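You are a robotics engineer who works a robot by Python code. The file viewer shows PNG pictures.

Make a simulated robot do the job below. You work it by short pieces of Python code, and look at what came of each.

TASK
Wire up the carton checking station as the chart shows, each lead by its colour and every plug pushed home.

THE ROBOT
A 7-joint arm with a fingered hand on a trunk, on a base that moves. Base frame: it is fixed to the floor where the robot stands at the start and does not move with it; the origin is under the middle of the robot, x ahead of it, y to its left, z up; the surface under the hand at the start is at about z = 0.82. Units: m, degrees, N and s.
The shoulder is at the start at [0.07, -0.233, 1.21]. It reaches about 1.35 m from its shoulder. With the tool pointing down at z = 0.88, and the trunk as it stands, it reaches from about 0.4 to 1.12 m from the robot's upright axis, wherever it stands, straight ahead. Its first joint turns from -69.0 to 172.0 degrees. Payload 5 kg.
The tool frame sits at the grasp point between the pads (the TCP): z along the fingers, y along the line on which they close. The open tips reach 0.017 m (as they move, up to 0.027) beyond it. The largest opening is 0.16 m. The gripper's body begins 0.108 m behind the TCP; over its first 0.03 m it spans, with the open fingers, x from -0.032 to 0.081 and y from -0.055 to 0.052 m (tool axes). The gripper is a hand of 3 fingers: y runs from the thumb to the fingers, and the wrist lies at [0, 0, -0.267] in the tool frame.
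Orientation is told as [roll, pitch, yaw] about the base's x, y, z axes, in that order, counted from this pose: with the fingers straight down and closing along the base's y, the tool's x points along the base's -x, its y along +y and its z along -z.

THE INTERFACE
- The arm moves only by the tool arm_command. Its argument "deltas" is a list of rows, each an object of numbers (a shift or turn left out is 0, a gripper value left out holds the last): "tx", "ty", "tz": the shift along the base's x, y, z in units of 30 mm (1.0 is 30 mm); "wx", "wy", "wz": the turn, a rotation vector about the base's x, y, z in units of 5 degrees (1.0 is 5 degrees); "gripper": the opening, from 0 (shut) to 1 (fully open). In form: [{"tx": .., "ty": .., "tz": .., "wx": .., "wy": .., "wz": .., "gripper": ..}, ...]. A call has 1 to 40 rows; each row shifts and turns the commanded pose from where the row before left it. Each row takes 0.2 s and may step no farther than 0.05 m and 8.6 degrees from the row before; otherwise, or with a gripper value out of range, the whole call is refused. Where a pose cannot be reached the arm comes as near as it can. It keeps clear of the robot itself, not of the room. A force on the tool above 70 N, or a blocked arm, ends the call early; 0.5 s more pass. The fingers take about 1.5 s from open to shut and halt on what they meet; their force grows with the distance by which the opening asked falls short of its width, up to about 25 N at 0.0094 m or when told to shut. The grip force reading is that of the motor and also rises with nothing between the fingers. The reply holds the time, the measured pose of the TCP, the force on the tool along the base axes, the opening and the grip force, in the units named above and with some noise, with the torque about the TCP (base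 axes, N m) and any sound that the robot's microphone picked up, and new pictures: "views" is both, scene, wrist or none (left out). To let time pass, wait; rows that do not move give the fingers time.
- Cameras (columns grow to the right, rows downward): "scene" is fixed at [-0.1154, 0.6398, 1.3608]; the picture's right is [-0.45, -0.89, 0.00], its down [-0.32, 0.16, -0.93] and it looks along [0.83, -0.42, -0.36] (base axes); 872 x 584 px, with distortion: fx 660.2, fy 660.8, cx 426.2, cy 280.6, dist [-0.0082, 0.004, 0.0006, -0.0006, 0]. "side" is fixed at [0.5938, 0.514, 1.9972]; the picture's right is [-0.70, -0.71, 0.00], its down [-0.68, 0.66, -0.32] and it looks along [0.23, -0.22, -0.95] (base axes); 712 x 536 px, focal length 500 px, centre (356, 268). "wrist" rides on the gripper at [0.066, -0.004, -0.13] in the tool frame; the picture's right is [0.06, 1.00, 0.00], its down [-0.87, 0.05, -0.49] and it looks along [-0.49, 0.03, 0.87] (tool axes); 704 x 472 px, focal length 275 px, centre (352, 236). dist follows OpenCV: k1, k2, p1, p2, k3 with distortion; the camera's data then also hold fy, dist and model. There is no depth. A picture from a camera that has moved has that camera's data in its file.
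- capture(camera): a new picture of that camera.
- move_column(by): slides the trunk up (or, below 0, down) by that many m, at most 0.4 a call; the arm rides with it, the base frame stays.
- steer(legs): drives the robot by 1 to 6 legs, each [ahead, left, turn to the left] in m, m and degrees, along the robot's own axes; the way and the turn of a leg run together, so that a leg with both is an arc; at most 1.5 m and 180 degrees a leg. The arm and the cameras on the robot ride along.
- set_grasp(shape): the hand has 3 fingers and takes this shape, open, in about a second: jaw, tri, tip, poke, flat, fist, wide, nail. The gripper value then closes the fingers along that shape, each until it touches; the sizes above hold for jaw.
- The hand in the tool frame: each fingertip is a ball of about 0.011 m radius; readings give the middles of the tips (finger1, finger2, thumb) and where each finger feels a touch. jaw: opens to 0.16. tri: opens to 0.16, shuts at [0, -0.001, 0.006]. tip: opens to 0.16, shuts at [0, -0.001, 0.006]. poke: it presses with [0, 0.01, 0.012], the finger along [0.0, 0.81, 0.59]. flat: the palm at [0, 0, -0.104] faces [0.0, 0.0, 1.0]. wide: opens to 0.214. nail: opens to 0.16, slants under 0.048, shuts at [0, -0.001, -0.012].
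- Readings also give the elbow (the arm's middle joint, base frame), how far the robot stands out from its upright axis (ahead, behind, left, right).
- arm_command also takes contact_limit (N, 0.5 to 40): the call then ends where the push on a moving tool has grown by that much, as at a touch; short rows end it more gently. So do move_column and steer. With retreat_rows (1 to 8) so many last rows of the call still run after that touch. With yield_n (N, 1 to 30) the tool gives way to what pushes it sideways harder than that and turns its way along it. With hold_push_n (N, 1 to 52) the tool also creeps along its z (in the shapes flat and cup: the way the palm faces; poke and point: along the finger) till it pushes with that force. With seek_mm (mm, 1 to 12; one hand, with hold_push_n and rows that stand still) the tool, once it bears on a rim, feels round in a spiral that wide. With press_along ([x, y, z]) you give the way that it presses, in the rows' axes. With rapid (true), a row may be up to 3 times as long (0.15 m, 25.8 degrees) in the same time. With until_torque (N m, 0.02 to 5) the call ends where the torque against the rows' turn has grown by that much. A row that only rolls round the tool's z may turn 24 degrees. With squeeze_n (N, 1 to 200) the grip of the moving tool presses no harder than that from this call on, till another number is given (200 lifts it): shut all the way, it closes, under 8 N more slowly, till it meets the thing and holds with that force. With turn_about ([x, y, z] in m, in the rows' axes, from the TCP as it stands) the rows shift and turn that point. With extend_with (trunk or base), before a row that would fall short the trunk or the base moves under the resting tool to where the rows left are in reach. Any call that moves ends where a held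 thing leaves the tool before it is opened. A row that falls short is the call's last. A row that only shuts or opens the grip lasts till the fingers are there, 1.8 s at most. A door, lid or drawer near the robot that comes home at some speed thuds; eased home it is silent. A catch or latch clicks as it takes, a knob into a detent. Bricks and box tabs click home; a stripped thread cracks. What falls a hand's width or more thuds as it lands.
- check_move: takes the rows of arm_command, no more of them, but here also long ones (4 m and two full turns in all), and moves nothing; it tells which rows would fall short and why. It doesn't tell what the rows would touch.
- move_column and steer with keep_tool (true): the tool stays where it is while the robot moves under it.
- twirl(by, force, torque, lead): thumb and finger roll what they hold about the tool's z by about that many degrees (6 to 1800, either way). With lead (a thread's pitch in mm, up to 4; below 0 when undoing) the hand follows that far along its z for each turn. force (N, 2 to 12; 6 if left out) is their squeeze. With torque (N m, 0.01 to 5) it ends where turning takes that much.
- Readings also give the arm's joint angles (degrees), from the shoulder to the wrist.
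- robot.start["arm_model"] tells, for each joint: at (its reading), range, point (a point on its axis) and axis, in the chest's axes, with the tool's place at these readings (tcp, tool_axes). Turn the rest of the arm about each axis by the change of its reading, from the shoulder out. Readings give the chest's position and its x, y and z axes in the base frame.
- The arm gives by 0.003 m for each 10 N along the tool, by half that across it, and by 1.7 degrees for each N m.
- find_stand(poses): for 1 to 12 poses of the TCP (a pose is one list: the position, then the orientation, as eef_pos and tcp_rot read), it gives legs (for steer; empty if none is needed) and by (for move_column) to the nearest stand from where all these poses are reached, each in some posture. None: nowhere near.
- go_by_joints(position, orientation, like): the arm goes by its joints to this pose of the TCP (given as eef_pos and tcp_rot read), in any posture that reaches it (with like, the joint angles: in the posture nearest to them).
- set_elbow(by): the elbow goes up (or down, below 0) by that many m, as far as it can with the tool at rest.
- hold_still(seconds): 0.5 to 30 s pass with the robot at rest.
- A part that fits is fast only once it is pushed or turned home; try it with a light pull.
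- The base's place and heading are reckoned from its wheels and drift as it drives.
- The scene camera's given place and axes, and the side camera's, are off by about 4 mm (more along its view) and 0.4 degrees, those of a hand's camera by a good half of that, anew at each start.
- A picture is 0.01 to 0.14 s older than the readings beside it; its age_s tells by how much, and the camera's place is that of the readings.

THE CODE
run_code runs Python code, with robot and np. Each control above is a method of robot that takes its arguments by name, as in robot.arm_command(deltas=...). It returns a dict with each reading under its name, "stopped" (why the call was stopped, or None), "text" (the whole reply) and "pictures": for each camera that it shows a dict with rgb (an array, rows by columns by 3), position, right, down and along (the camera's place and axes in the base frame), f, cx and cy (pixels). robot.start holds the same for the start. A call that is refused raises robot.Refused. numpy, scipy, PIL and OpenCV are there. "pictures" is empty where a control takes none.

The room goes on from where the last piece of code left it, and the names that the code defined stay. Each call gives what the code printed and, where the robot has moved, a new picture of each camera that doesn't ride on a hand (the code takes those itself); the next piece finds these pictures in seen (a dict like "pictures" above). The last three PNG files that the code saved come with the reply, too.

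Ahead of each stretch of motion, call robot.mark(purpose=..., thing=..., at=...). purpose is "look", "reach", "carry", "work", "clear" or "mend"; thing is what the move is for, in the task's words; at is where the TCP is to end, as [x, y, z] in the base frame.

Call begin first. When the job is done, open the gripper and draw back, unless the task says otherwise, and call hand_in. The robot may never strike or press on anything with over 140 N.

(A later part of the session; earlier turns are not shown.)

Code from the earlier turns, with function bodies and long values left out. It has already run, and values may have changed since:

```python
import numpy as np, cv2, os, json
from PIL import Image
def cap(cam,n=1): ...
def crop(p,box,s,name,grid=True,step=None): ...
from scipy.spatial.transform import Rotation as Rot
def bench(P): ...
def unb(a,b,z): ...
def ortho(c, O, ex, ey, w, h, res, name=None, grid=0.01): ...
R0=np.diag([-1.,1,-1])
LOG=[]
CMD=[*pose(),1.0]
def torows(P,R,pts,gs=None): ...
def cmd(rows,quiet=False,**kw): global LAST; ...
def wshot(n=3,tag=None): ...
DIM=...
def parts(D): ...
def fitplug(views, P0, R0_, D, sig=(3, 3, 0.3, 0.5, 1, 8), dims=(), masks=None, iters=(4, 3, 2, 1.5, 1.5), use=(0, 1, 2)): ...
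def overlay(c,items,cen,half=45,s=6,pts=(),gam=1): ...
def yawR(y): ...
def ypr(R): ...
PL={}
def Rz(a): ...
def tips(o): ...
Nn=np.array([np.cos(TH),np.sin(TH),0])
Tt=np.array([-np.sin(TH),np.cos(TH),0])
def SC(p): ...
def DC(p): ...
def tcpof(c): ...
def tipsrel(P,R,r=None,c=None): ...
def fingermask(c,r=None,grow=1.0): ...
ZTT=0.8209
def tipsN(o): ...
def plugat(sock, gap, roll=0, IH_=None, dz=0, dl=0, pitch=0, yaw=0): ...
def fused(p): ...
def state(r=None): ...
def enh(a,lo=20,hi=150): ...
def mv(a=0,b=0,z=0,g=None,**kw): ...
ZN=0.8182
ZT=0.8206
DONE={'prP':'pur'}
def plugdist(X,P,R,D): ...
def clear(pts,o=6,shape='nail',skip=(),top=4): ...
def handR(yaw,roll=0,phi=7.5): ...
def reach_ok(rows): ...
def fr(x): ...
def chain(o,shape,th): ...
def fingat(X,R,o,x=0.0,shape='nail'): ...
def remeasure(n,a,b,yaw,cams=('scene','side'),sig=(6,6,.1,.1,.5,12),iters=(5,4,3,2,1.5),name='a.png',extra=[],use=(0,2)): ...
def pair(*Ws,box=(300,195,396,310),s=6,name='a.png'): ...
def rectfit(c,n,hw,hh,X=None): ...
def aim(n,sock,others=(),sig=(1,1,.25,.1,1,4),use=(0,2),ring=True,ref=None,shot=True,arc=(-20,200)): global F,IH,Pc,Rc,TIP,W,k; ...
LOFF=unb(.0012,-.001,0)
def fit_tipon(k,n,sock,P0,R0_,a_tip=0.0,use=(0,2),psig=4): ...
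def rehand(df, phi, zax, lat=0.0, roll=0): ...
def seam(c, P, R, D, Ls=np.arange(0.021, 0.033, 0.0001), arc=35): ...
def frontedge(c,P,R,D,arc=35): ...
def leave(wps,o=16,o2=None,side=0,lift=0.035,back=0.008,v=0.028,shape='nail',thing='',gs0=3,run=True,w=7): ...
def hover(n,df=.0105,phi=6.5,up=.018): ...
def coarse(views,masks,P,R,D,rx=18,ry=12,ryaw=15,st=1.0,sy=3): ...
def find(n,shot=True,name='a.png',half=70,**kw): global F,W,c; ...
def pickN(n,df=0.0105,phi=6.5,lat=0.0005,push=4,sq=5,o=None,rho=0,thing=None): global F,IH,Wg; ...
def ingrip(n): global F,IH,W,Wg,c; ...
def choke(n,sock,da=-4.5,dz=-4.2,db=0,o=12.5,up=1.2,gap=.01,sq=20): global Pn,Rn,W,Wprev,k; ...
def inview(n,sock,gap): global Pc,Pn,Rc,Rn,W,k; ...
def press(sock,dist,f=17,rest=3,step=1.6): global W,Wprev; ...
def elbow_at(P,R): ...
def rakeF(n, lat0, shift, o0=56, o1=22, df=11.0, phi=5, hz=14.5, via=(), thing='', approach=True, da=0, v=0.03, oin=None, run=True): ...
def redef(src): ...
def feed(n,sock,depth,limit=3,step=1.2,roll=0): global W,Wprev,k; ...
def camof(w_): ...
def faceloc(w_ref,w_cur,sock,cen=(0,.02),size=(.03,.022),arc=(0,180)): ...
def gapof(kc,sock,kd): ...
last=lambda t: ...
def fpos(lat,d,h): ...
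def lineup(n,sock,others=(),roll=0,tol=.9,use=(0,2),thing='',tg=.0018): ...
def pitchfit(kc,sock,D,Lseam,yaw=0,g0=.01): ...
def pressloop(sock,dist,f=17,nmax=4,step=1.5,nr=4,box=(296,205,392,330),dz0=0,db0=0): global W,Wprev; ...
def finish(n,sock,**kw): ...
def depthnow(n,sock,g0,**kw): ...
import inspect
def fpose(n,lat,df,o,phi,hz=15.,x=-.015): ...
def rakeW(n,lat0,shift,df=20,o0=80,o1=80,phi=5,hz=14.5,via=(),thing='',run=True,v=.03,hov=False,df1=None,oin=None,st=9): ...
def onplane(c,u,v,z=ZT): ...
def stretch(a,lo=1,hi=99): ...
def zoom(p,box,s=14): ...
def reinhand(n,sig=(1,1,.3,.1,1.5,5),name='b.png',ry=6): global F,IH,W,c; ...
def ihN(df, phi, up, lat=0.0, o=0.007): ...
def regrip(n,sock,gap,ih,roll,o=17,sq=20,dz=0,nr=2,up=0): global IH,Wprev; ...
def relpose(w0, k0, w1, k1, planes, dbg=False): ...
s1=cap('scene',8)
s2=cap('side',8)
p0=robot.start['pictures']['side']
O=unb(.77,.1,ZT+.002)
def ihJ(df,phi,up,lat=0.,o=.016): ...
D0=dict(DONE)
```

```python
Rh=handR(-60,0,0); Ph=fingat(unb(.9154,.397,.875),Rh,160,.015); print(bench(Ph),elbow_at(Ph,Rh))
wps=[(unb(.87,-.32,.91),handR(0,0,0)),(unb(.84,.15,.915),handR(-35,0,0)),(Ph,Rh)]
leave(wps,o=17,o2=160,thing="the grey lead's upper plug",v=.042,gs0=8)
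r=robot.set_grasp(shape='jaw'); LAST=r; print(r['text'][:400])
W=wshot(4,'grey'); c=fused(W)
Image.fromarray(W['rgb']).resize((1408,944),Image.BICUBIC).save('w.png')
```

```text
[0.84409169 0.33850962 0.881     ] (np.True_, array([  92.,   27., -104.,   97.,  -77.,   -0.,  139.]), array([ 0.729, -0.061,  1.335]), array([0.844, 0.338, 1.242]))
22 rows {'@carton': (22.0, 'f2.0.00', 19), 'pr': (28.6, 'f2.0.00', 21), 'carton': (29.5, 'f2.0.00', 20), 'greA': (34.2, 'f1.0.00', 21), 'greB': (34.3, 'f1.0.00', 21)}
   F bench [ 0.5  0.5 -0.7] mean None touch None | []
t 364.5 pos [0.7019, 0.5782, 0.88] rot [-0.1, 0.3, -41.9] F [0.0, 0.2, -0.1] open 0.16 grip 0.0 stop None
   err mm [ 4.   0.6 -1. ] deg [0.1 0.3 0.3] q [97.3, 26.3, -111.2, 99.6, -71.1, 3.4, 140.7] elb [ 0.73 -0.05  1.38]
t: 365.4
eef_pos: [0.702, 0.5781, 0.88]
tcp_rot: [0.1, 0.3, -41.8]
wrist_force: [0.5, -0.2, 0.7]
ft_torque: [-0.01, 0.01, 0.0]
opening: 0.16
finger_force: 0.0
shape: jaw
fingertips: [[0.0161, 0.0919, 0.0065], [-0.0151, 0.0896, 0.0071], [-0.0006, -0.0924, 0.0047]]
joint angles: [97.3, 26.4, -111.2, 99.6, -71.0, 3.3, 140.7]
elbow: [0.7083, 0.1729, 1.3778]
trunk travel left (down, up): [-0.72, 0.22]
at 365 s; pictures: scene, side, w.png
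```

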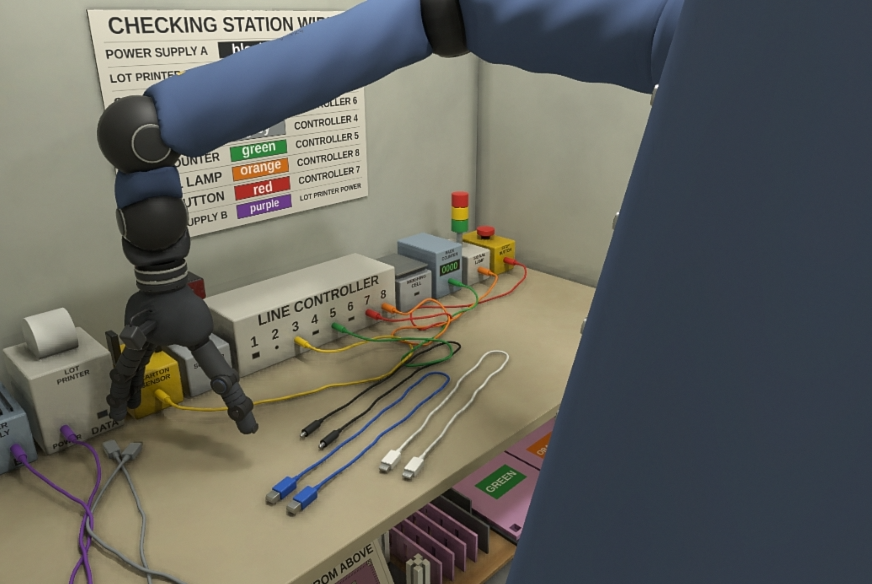

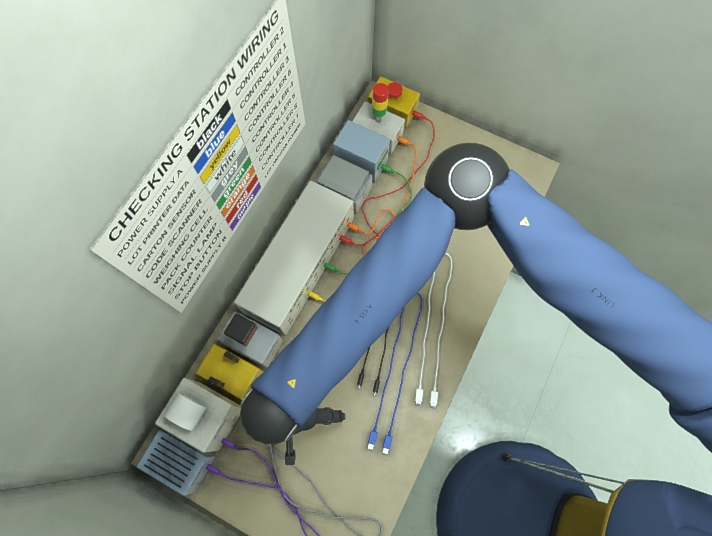

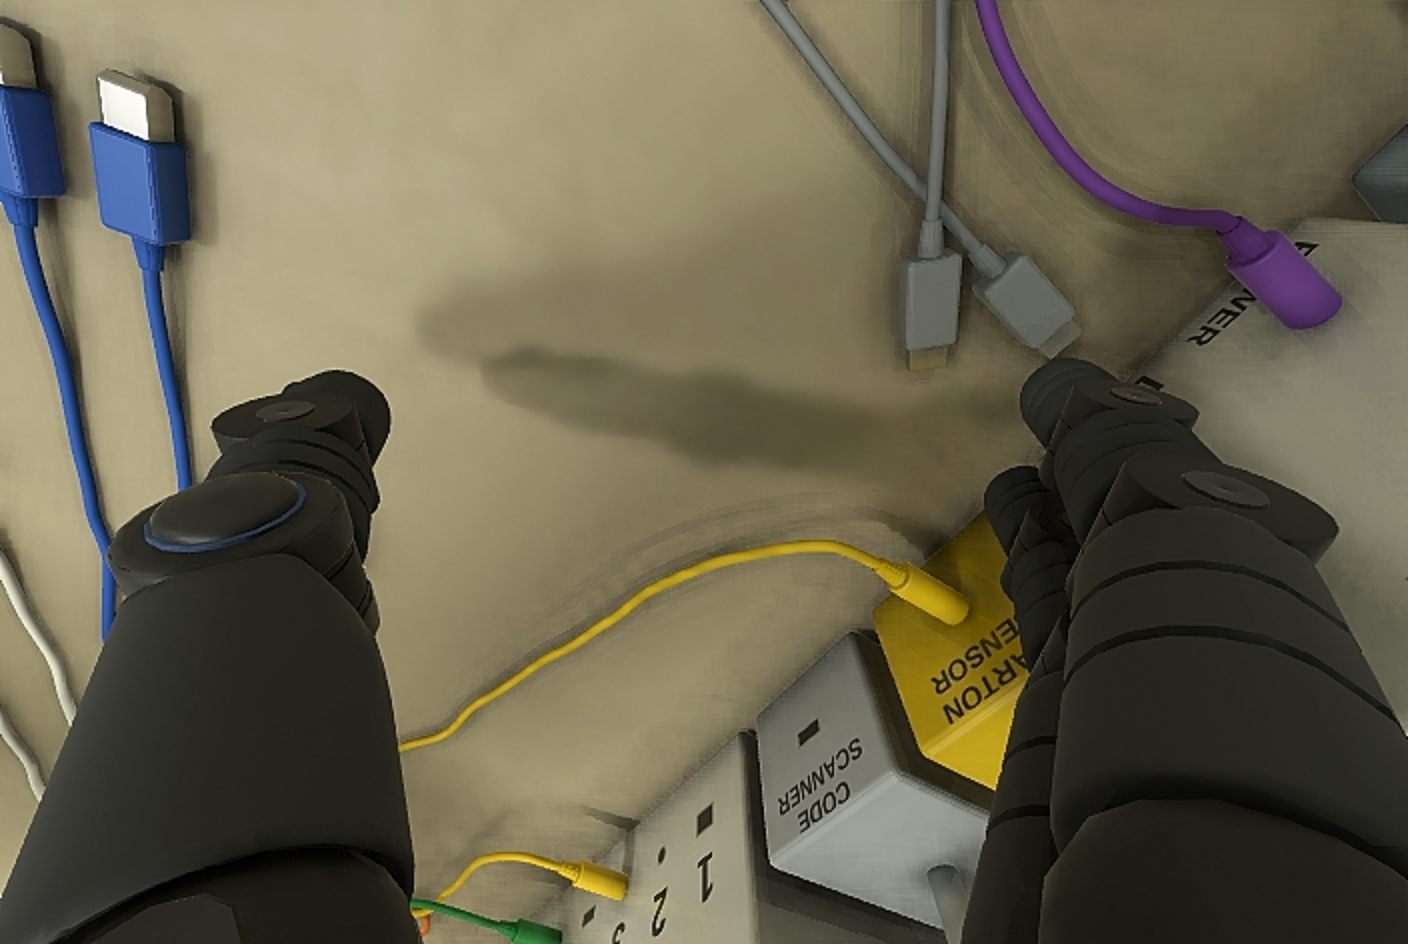

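```python
W=wshot(10,'grey'); c=fused(W); m=fingermask(c)
vs=[c,SC(cap('scene',8))]
res={}
for n in('greA','greB'):
    Fq=fitplug(vs,*PL[n],DIM['gre'],sig=(3,3,.8,.3,.5,6),dims=('L','w','h','pl','pw','ph'),masks=[m,None],iters=(3,2,1.5,1.5)); res[n]=Fq
    print(n,bench(Fq['P']).round(4),ypr(Fq['R']).round(1),{k_:round(Fq['D'][k_]*1000,1) for k_ in('L','w','h','pl','pw','ph')},round(Fq['med'],2),Fq['n'])
cen=(res['greA']['P']+res['greB']['P'])/2-Nn*.012
Image.fromarray(np.hstack([overlay(c,[],cen,55,7,gam=.7),overlay(c,[(res[n]['P'],res[n]['R'],res[n]['D']) for n in res],cen,55,7,gam=.7)])).save('a.png')
Image.fromarray(crop(W,(0,0,110,150),8,None)).save('b.png')
Image.fromarray(enh(crop(W,(280,345,420,472),8,None))).save('w.png')
```

```text
greA [0.899  0.3891 0.8266] [-46.9   0.    0. ] {'L': np.float64(26.9), 'w': np.float64(13.8), 'h': np.float64(11.3), 'pl': np.float64(8.9), 'pw': np.float64(10.7), 'ph': np.float64(3.5)} 0.29 [125, 55]
greB [0.9271 0.4137 0.8269] [-5.4  0.   0. ] {'L': np.float64(26.0), 'w': np.float64(14.9), 'h': np.float64(10.8), 'pl': np.float64(8.9), 'pw': np.float64(11.6), 'ph': np.float64(4.8)} 0.13 [152, 53]
at 365 s; pictures: a.png, b.png, w.png
```

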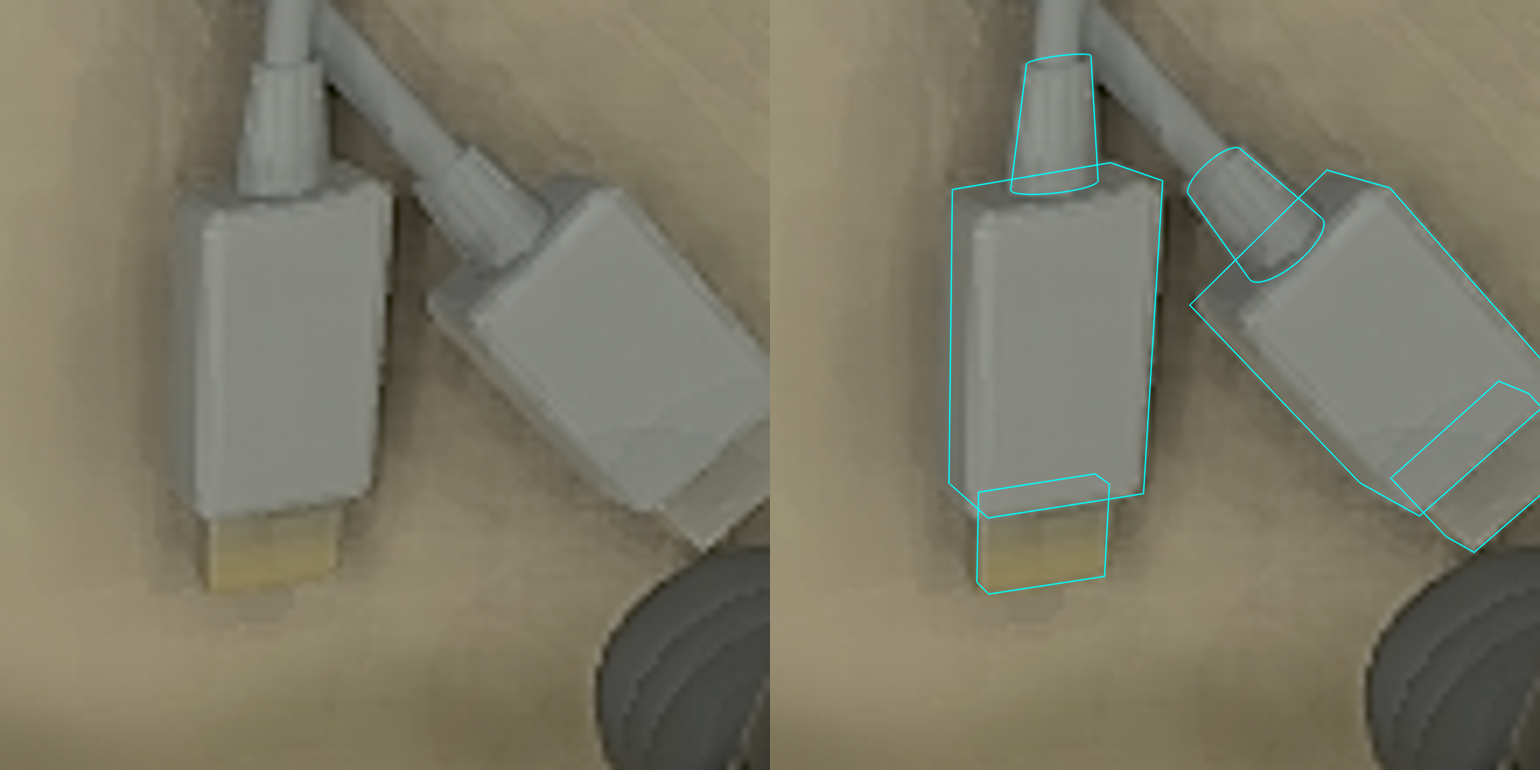

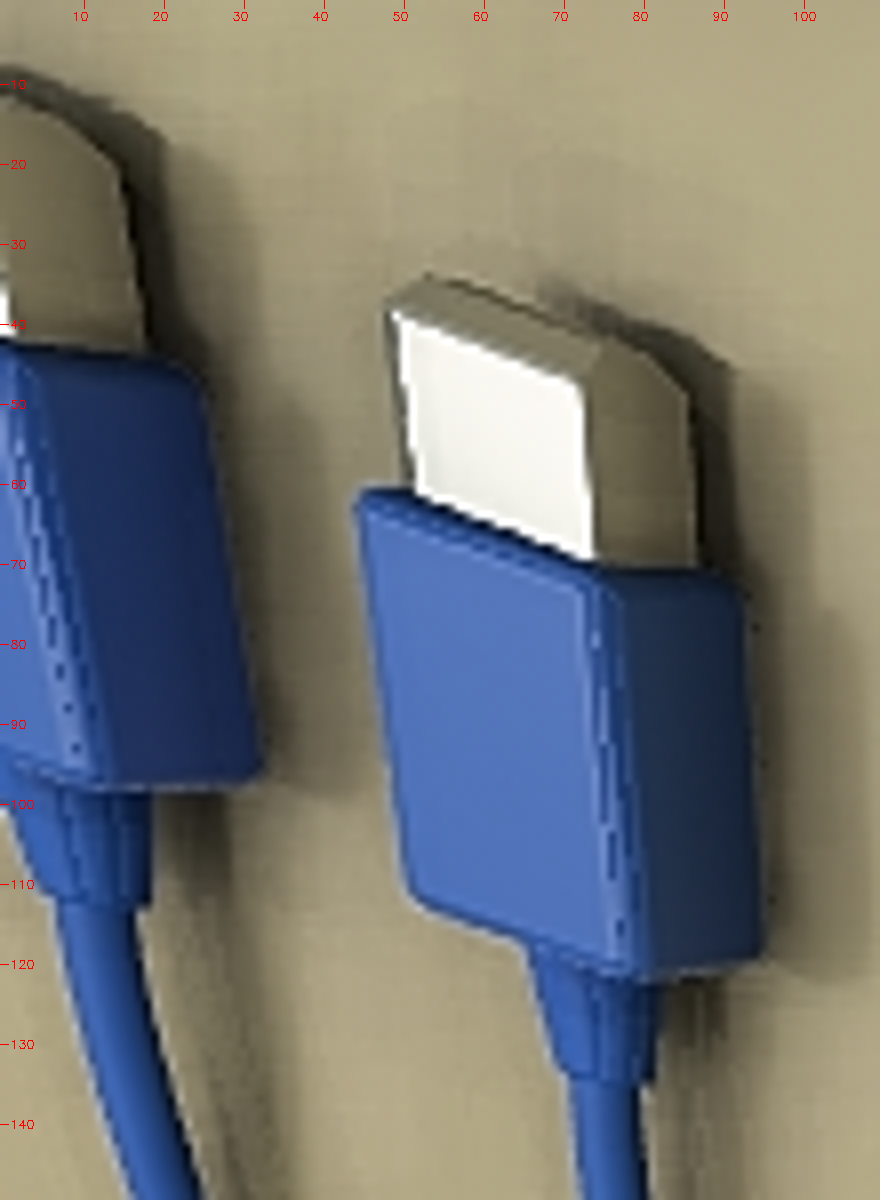

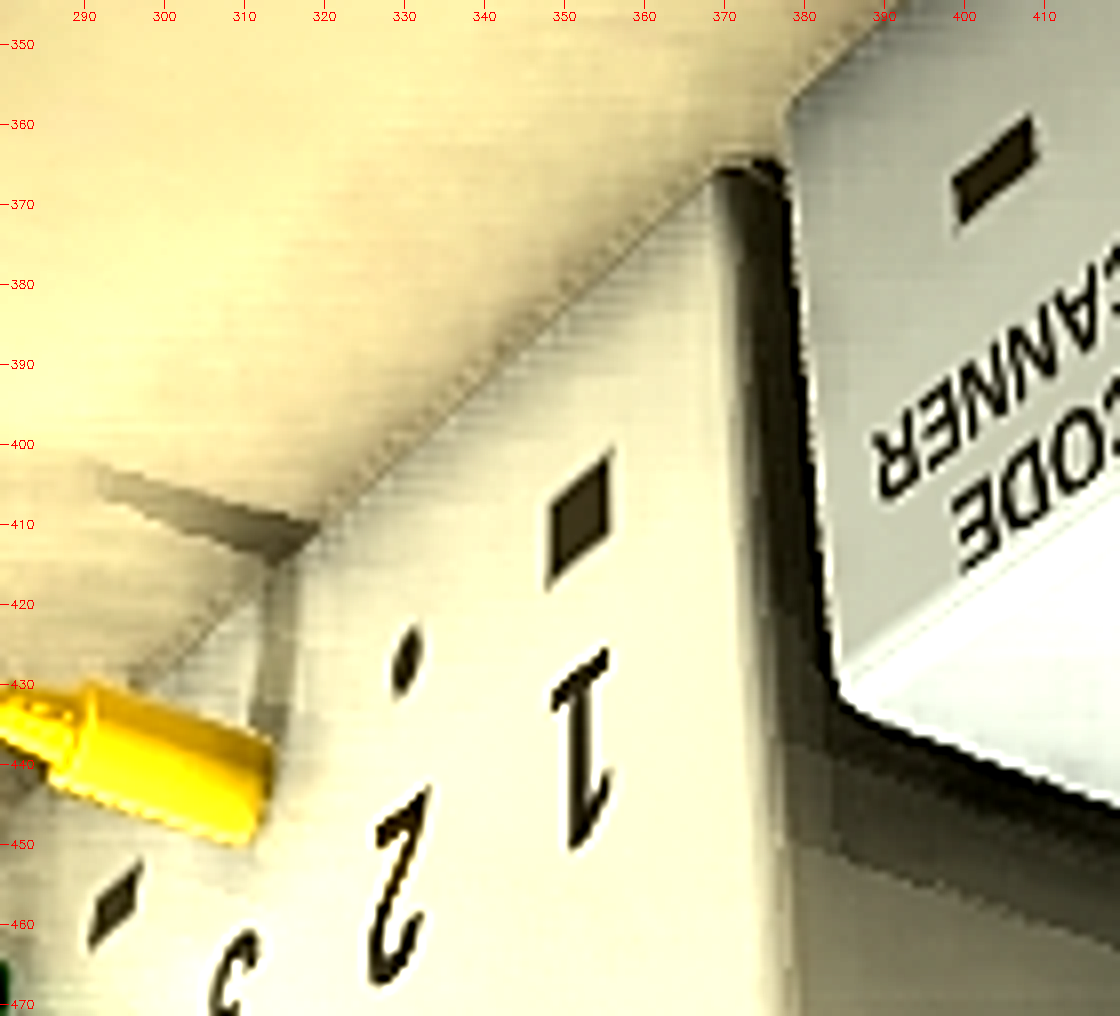

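```python
for kd in('gre','whi'): DIM[kd].update(L=.0265,w=.015,h=.0107,pl=.009,pw=.012,ph=.0045)
for n in('greA','greB'):
    Fq=fitplug(vs,np.r_[res[n]['P'][:2],ZT+.0054],res[n]['R'],DIM['gre'],sig=(2,2,.3,.1,.3,4),masks=[m,None],iters=(2,1.5,1.5)); PL[n]=(Fq['P'],Fq['R']); print(n,bench(Fq['P']).round(4),ypr(Fq['R']).round(1))
def worstof(pts,os_,shape,skip=(),top=4):
    worst={}
    for i,(p_,o) in enumerate(zip(pts,os_)):
        for k_,v_ in clear([p_],o=o,shape=shape,skip=skip).items():
            if k_ not in worst or v_[0]<worst[k_][0]: worst[k_]=v_+(i,)
    return dict(sorted(worst.items(),key=lambda kv:kv[1][0])[:top])
def fpath(seq,x=.015,shape='jaw'):
    # seq: (a,b,height mm of the ball's middle,yaw,o)
    return [(fingat(unb(a,b,ZT+h/1000),handR(y,0,0),o,x,shape),handR(y,0,0)) for a,b,h,y,o in seq],[s[4] for s in seq]
down,od=fpath([(.9165,.3955,47,-60,150),(.9165,.3955,36,-60,130),(.9165,.3955,26,-60,110),(.9165,.3955,18,-60,100),(.9165,.3955,13.5,-60,100)])
rake,ok_=fpath([(.911,.396,13,-60,98),(.903,.396,13,-60,93),(.895,.395,13,-60,87),(.887,.391,13,-60,80),(.878,.385,13,-60,73),(.869,.379,13,-60,66),(.861,.374,13,-60,60),(.857,.372,13,-60,56)])
print(worstof(down,od,'jaw',['table']),worstof(rake,ok_,'jaw',['table','greA']))
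P,R=tcpof(c); CMD[0],CMD[1]=P,R
rows=torows(P,R,down+rake,[o/160 for o in od+ok_]); assert reach_ok(rows)
robot.mark(purpose='reach',thing="the grey lead's upper plug",at=down[-1][0].tolist()); r=cmd(rows[:5]); state()
W=wshot(2,'greA'); c=fused(W); print(tipsrel(*PL['greA'],c=c).tolist(),tipsrel(*PL['greB'],c=c).tolist())
Image.fromarray(overlay(c,[(*PL[n],DIM['gre']) for n in('greA','greB')],PL['greA'][0],80,5,gam=.7)).save('a.png')
```

```text
greA [0.8989 0.3886 0.826 ] [-47.5   0.1   0. ]
greB [0.9276 0.4137 0.8263] [-5.5  0.1  0. ]
{'greB': (1.4, 'f1.0.00', 4), 'greA': (2.0, 'f1.0.00', 4), 'pr': (15.0, 'f2.2.00', 3), 'carton': (20.3, 'f2.1.83', 4)} {'greB': (1.4, 'f1.0.00', 0), 'pr': (19.7, 'f2.2.00', 0), 'carton': (24.9, 'f2.1.83', 0), '@carton': (34.6, 'f2.0.67', 0)}
t 366.9 pos [0.7262, 0.6013, 0.8454] rot [1.7, 0.3, -42.4] F [1.9, 0.0, 11.4] open 0.1091 grip 0.0 stop None
   err mm [2.6 1.7 5.3] deg [ 1.5 -0.9 -0.2] q [94.7, 24.3, -112.4, 94.4, -68.1, 1.4, 138.5] elb [ 0.74 -0.03  1.36]
   F bench [ 1.8 -0.6 11.4] mean None touch [[0.0194, 0.0724, 0.0171], None, None] | []
[[10.7, 27.6, 16.5], [37.4, 13.8, 15.2], [-4.6, -104.3, 12.7]] [[0.3, -14.4, 16.2], [10.9, -42.5, 14.9], [-99.4, -102.2, 12.2]]
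at 367 s; pictures: scene, side, a.png
```

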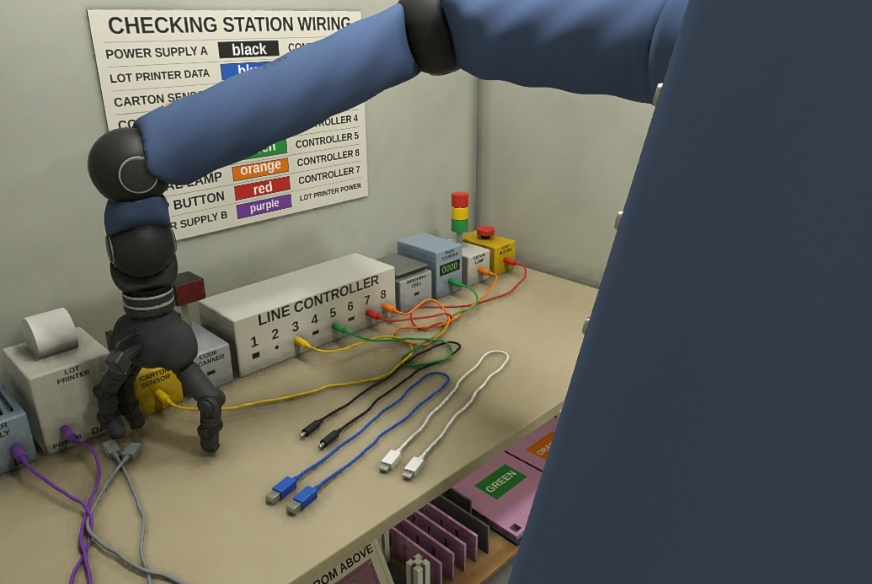

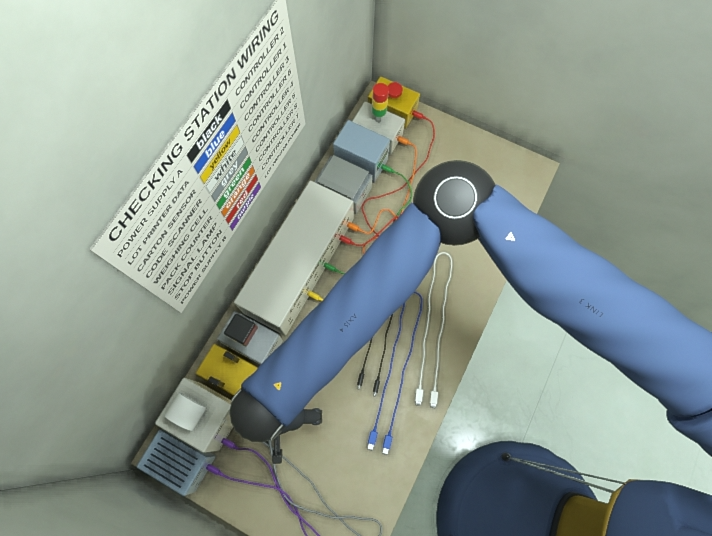

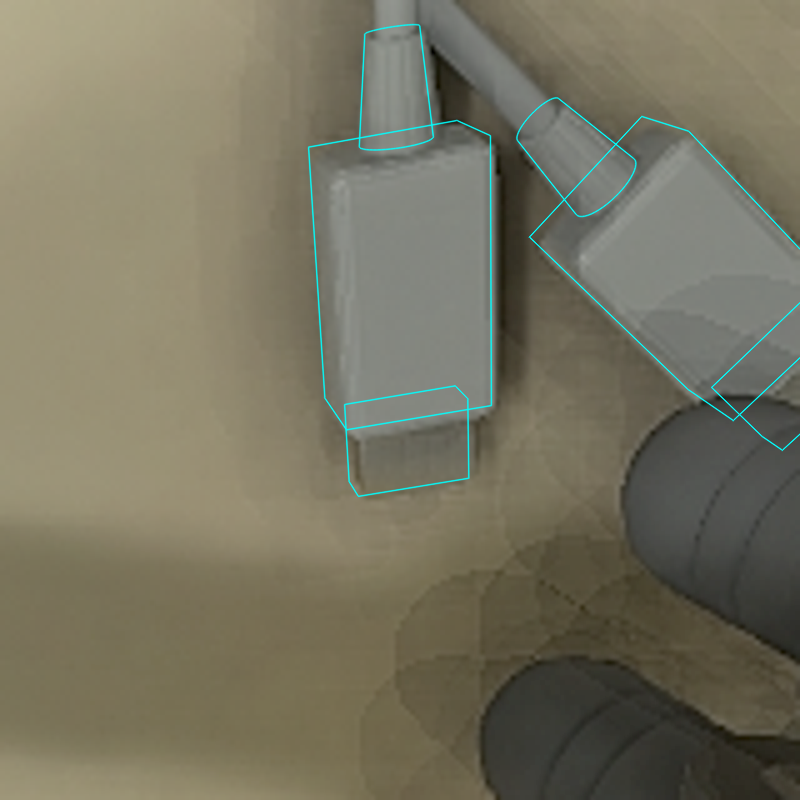

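```python
robot.mark(purpose='mend',thing="lift the fingertip off the lower grey plug",at=(down[-1][0]+[0,0,.011]).tolist())
r=cmd([mv(z=11,g=100),{}]); state()
W=wshot(2,'greA'); c=fused(W); m=fingermask(c)
for n in('greA','greB'):
    Fq=fitplug([c],*PL[n],DIM['gre'],sig=(2,2,.3,.1,.3,3),masks=[m],iters=(3,2,1.5,1.5)); PL[n]=(Fq['P'],Fq['R']); print(n,bench(Fq['P']).round(4),ypr(Fq['R']).round(1),tipsrel(*PL[n],c=c).tolist())
Pt,Rt=tcpof(c); print('f1',bench(Pt+Rt@np.array(LAST['fingertips'][0])).round(4))
Image.fromarray(overlay(c,[(*PL[n],DIM['gre']) for n in('greA','greB')],PL['greA'][0],80,5,gam=.7)).save('a.png')
```

```text
t 368.2 pos [0.7247, 0.5985, 0.8508] rot [0.2, -0.1, -42.4] F [0.1, -0.2, -0.2] open 0.0996 grip 0.0 stop None
   err mm [ 0.4 -0.5 -0.3] deg [ 0.1 -0.2 -0.2] q [95.2, 23.8, -112.2, 93.9, -69.6, 2.9, 138.3] elb [ 0.73 -0.03  1.36]
   F bench [ 0.  -0.2 -0.2] mean None touch None | []
greA [0.8984 0.3877 0.8261] [-50.    0.1   0. ] [[5.9, 17.6, 17.9], [36.2, 12.6, 19.1], [0.1, -105.2, 19.8]]
greB [0.9281 0.411  0.8265] [-8.7  0.2 -0. ] [[-9.8, -18.3, 17.4], [9.7, -42.0, 18.7], [-95.2, -106.7, 18.9]]
f1 [0.9157 0.3944 0.844 ]
at 368 s; pictures: scene, side, a.png
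```

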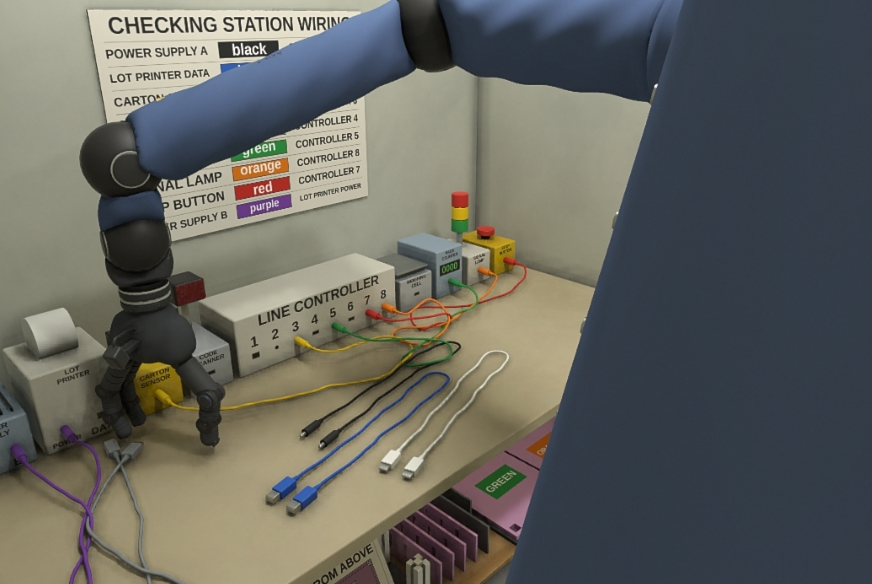

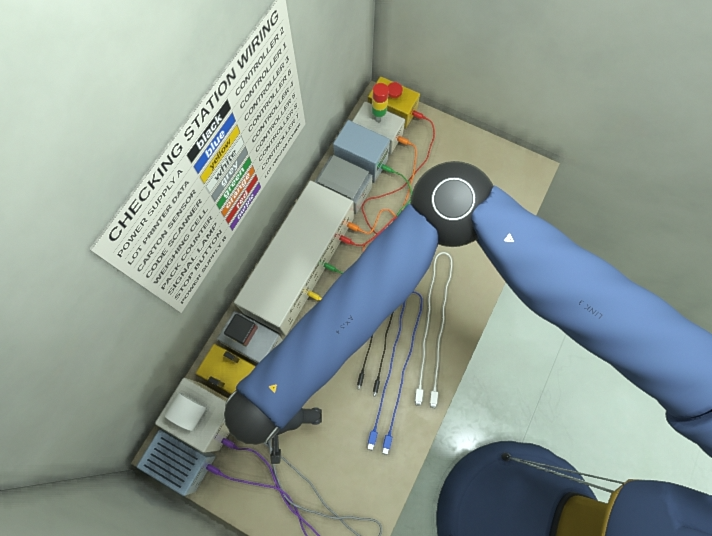

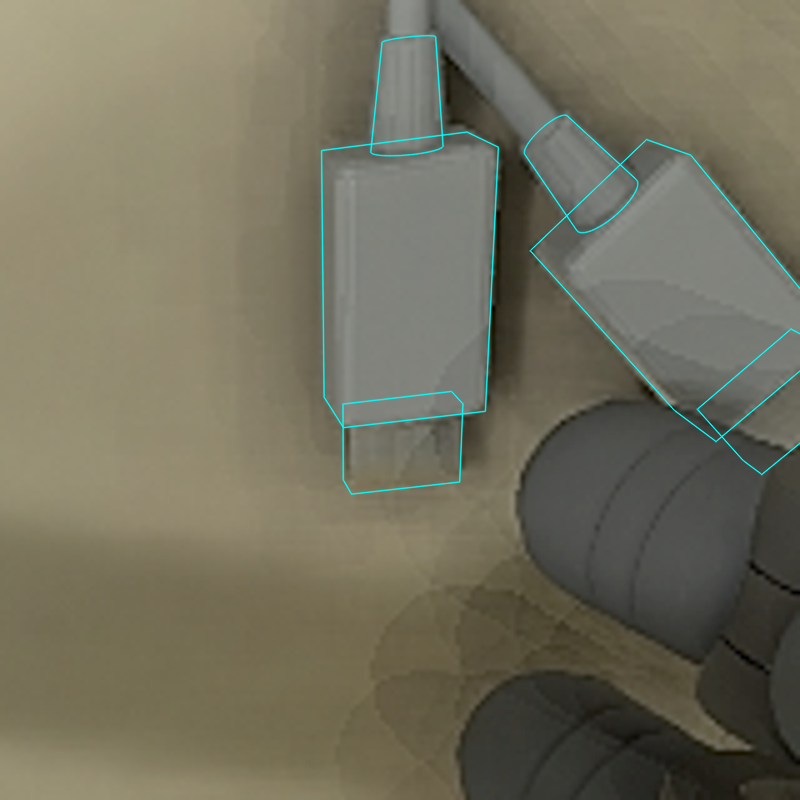

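```python
down,od=fpath([(.9160,.3936,18,-60,100),(.9160,.3936,13.5,-60,100)])
rake,ok_=fpath([(.911,.3945,13,-60,100),(.903,.395,13,-60,100),(.895,.3945,13,-60,100),(.887,.391,13,-60,100),(.878,.385,13,-60,100),(.869,.379,13,-60,100),(.861,.374,13,-60,100),(.857,.372,13,-60,100)])
print(worstof(down,od,'jaw',['table']),worstof(rake,ok_,'jaw',['table','greA']))
P,R=tcpof(c); CMD[0],CMD[1]=P,R
rows=torows(P,R,down+rake); assert reach_ok(rows)
robot.mark(purpose='reach',thing="the grey lead's upper plug",at=down[-1][0].tolist()); r=cmd(rows[:2]); state()
if r['wrist_force'][2]<4:
    robot.mark(purpose='work',thing="slide the grey lead's upper plug clear of its twin",at=rake[-1][0].tolist()); r=cmd(rows[2:]); state()
W=wshot(2,'greA'); c=fused(W)
Image.fromarray(W['rgb']).resize((1408,944),Image.BICUBIC).save('w.png')
```

```text
{'greB': (1.3, 'f1.0.00', 1), 'greA': (1.7, 'f1.0.00', 1), 'pr': (15.6, 'f2.2.00', 0), 'carton': (19.8, 'f2.1.83', 1)} {'greB': (1.0, 'f1.0.00', 0), 'pr': (20.5, 'f2.2.00', 0), 'carton': (24.7, 'f2.1.83', 0), '@carton': (33.1, 'f2.0.67', 0)}
t 368.9 pos [0.7239, 0.5994, 0.8414] rot [0.0, 0.2, -42.0] F [0.3, -0.7, -0.1] open 0.0997 grip 0.1 stop None
   err mm [0.4 2.5 1.3] deg [0.1 0.1 0.2] q [94.5, 23.7, -112.4, 93.5, -69.2, 2.6, 137.7] elb [ 0.74 -0.03  1.36]
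   F bench [ 0.1 -0.8 -0.1] mean None touch None | []
t 370.9 pos [0.675, 0.5585, 0.8396] rot [0.1, 0.0, -41.9] F [-0.1, -0.6, 0.3] open 0.0999 grip 0.0 stop None
   err mm [0.3 0.1 0. ] deg [ 0.1 -0.1  0.3] q [93.6, 27.4, -112.0, 102.8, -69.4, -1.7, 142.8] elb [ 0.73 -0.07  1.35]
   F bench [-0.3 -0.5  0.3] mean None touch None | []
at 371 s; pictures: scene, side, w.png
```

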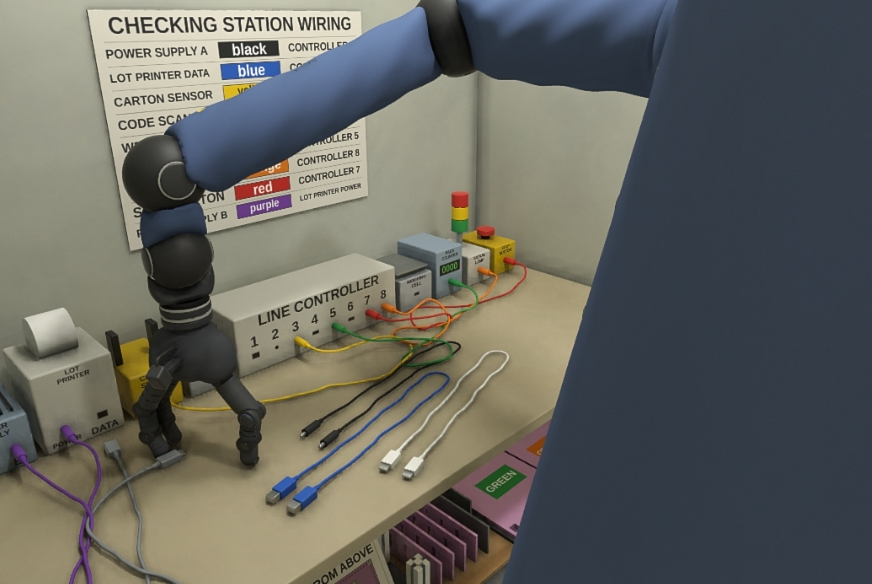

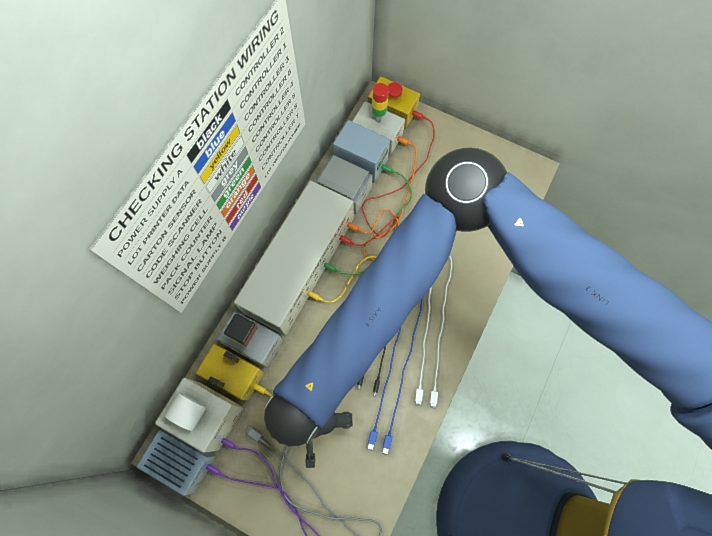

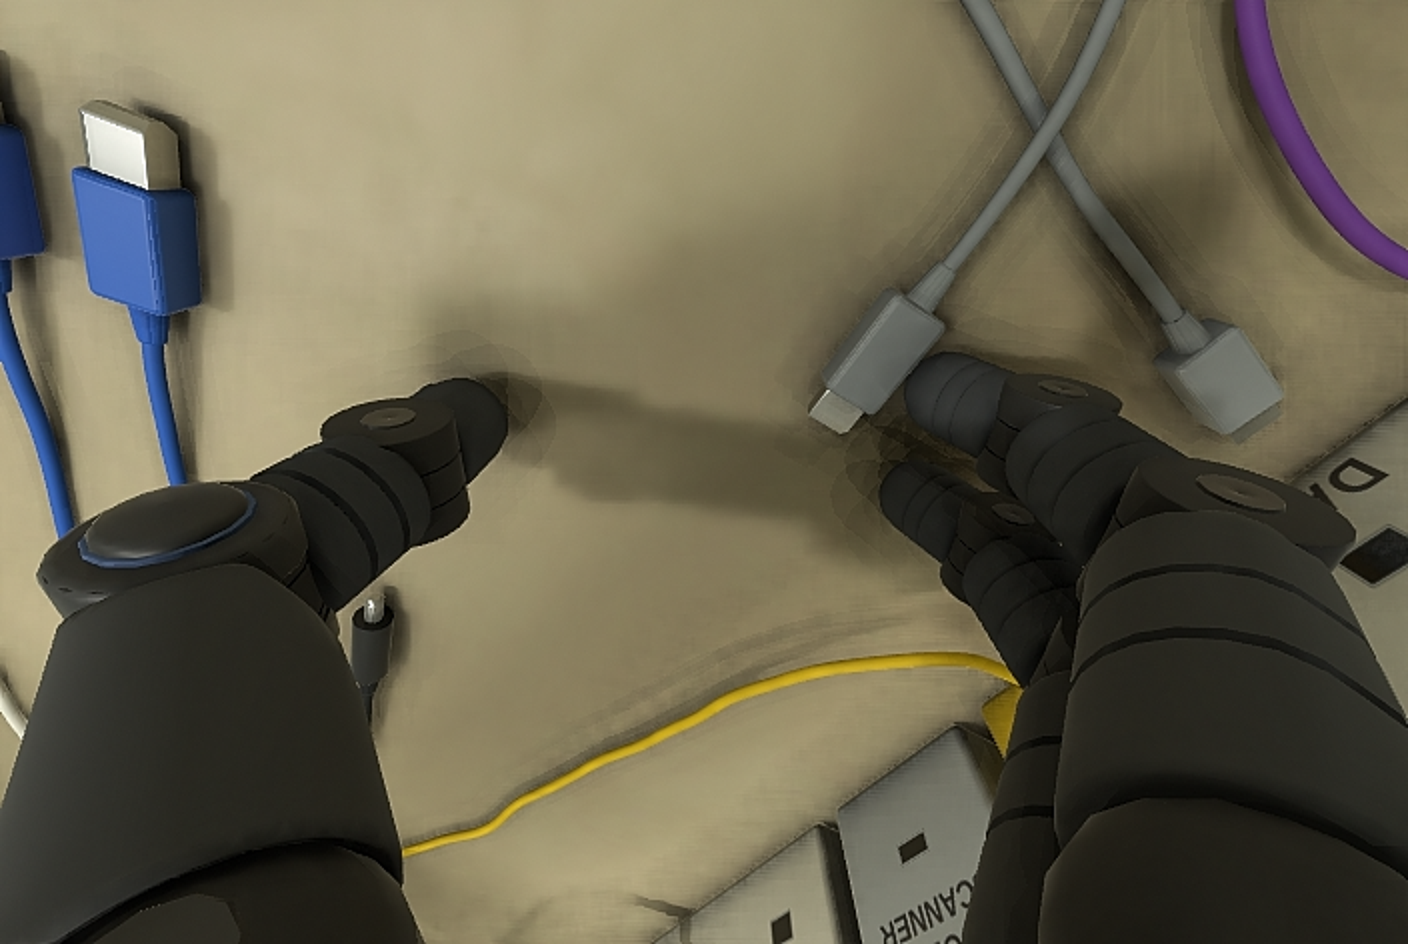

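```python
Pq=c.onz(np.array([421.,201.]),ZT+.005) if True else None
print(bench(Pq))
PL['greA']=(Pq,yawR(-88)); find('greA',shot=False,rx=8,ry=6,ryaw=15)
print([j['range'] for j in robot.start['arm_model']['joints']] if 'joints' in robot.start['arm_model'] else robot.start['arm_model'].keys())
def gripJ(n,df,phi,o,lat=0.,dz=0.):
    Pp,Rp=PL[n]; Rp=yawR(ypr(Rp)[0]); ih=ihJ(df,phi,.005,lat,o/1000); Rt=Rp@ih[1].T; Pt=Pp-Rt@ih[0]; Pt[2]=ZJ+dz; return Pt,Rt
ZJ=ZTT+.0171
for phi in(4,7):
    Pg,Rg=gripJ('greA',.0115,phi,15); print(phi,bench(Pg),elbow_at(Pg,Rg),clear([(Pg,Rg)],o=26,shape='jaw'),((tips(.015)@Rg.T+Pg-PL['greA'][0])@PL['greA'][1]*1000).round(1).tolist())
jj=[(r_['eef_pos'][2],r_['wrist_force'][2],r_.get('shape')) for rows_,kw,r_ in LOG[:25] if r_['eef_pos'][2]<.845]; print(jj)
```

```text
[0.84012467 0.35430867 0.8256    ]
greA [0.8396 0.3563 0.826 ] ypr [-88.2   0.1   0. ] med 0.24 [156] tips [[-15.4, 17.3, 6.4], [11.4, 32.3, 7.5], [56.7, -82.3, 8.5]]
dict_keys(['at', 'range', 'point', 'axis', 'slides', 'tcp', 'tool_axes'])
4 [0.83826378 0.38147669 0.838     ] (np.True_, array([  91.,   21., -109.,   94.,  -72.,   -0.,  165.]), array([ 0.739, -0.011,  1.33 ]), array([0.838, 0.381, 1.199])) {'table': (0.9, 'f1.0.00'), 'greA': (6.5, 'f2.0.00'), 'greB': (18.2, 'f1.0.67'), '@carton': (54.2, 'f2.1.50')} [[-41.4, 16.9, 6.0], [-11.5, 19.0, 6.0], [-23.8, -20.0, 7.0]]
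7 [0.83790387 0.38042528 0.838     ] (np.True_, array([  92.,   21., -109.,   94.,  -72.,    0.,  162.]), array([ 0.739, -0.012,  1.332]), array([0.838, 0.38 , 1.199])) {'table': (0.9, 'f1.0.00'), 'greA': (6.7, 'f2.0.00'), 'greB': (18.6, 'f1.0.83'), '@carton': (55.3, 'f2.1.50')} [[-41.3, 15.6, 6.0], [-11.5, 19.3, 6.0], [-21.8, -20.3, 7.0]]
[(0.8407, -0.1, 'jaw'), (0.8398, 1.7, 'jaw'), (0.8399, 1.2, 'jaw'), (0.8394, 4.3, 'jaw'), (0.8397, 7.0, 'jaw'), (0.8394, 3.3, 'jaw'), (0.8393, 1.0, 'jaw'), (0.837, 7.0, 'jaw'), (0.8295, 0.5, 'nail'), (0.8236, 0.7, 'nail'), (0.8182, 3.3, 'nail'), (0.8181, 3.8, 'nail'), (0.8437, 0.4, 'nail'), (0.8432, 0.7, 'nail'), (0.8439, 0.3, 'nail'), (0.8438, 1.2, 'nail')]
at 371 s; pictures: a.png
```

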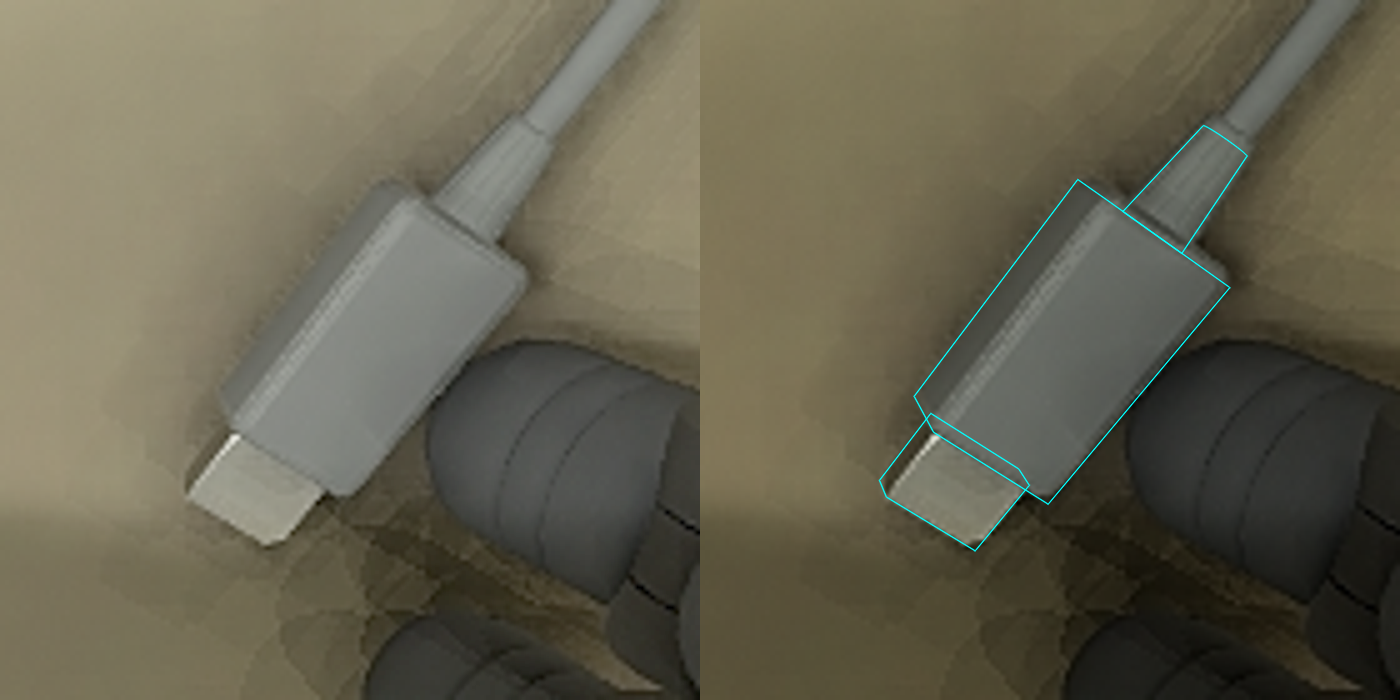

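```python
print(robot.start['arm_model']['range'])
ZJ=.8392
P,R=tcpof(c); CMD[0],CMD[1]=P,R
Pg,Rg=gripJ('greA',.0112,6,15); Ph=Pg+[0,0,.014]
fs=[0,.08,.22,.4,.6,.78,.92,1]; os_=[92,76,60,44,30,26,26,26]; zs=[.012,.016,.016,.014,.011,.007,.003,0]
w_=Rot.from_matrix(Rg@R.T).as_rotvec()
pts=[(P+(Ph-P)*f+[0,0,z],Rot.from_rotvec(w_*f).as_matrix()@R) for f,z in zip(fs,zs)]
print(worstof(pts,[100]+os_[:-1],'jaw',['table']))
rows=torows(P,R,pts,[o/160 for o in os_]); assert reach_ok(rows)
robot.mark(purpose='reach',thing="the grey lead's plug for the weighing cell",at=Pg.tolist())
cmd(rows); find('greA',rx=6,ry=6,ryaw=12)
```

```text
[[-66.0, 170.0], [-23.0, 147.0], [-147.0, 147.0], [2.0, 144.0], [-84.0, 84.0], [-115.0, 115.0], [-172.0, 172.0]]
{'greA': (7.7, 'f1.0.00', 0), 'greB': (28.4, 'f1.0.33', 7), '@carton': (50.9, 'f2.0.67', 0), 'bluA': (56.6, 'th.0.00', 0)}
t 373.0 pos [0.684, 0.6178, 0.8525] rot [-0.5, 0.1, -64.4] F [0.3, -0.8, 0.4] open 0.0249 grip 0.0 stop None
   err mm [ 0.6  1.8 -0.7] deg [-0.1  0.5 -0. ] q [91.9, 22.6, -107.6, 95.8, -73.2, 0.2, 163.6] elb [ 0.73 -0.02  1.34]
greA [0.8403 0.3574 0.826 ] ypr [-87.8   0.1  -0. ] med 0.33 [147] tips [[-41.2, 19.9, 20.2], [-12.2, 23.3, 20.0], [-22.4, -26.1, 22.5]]
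at 373 s; pictures: scene, side, a.png
```

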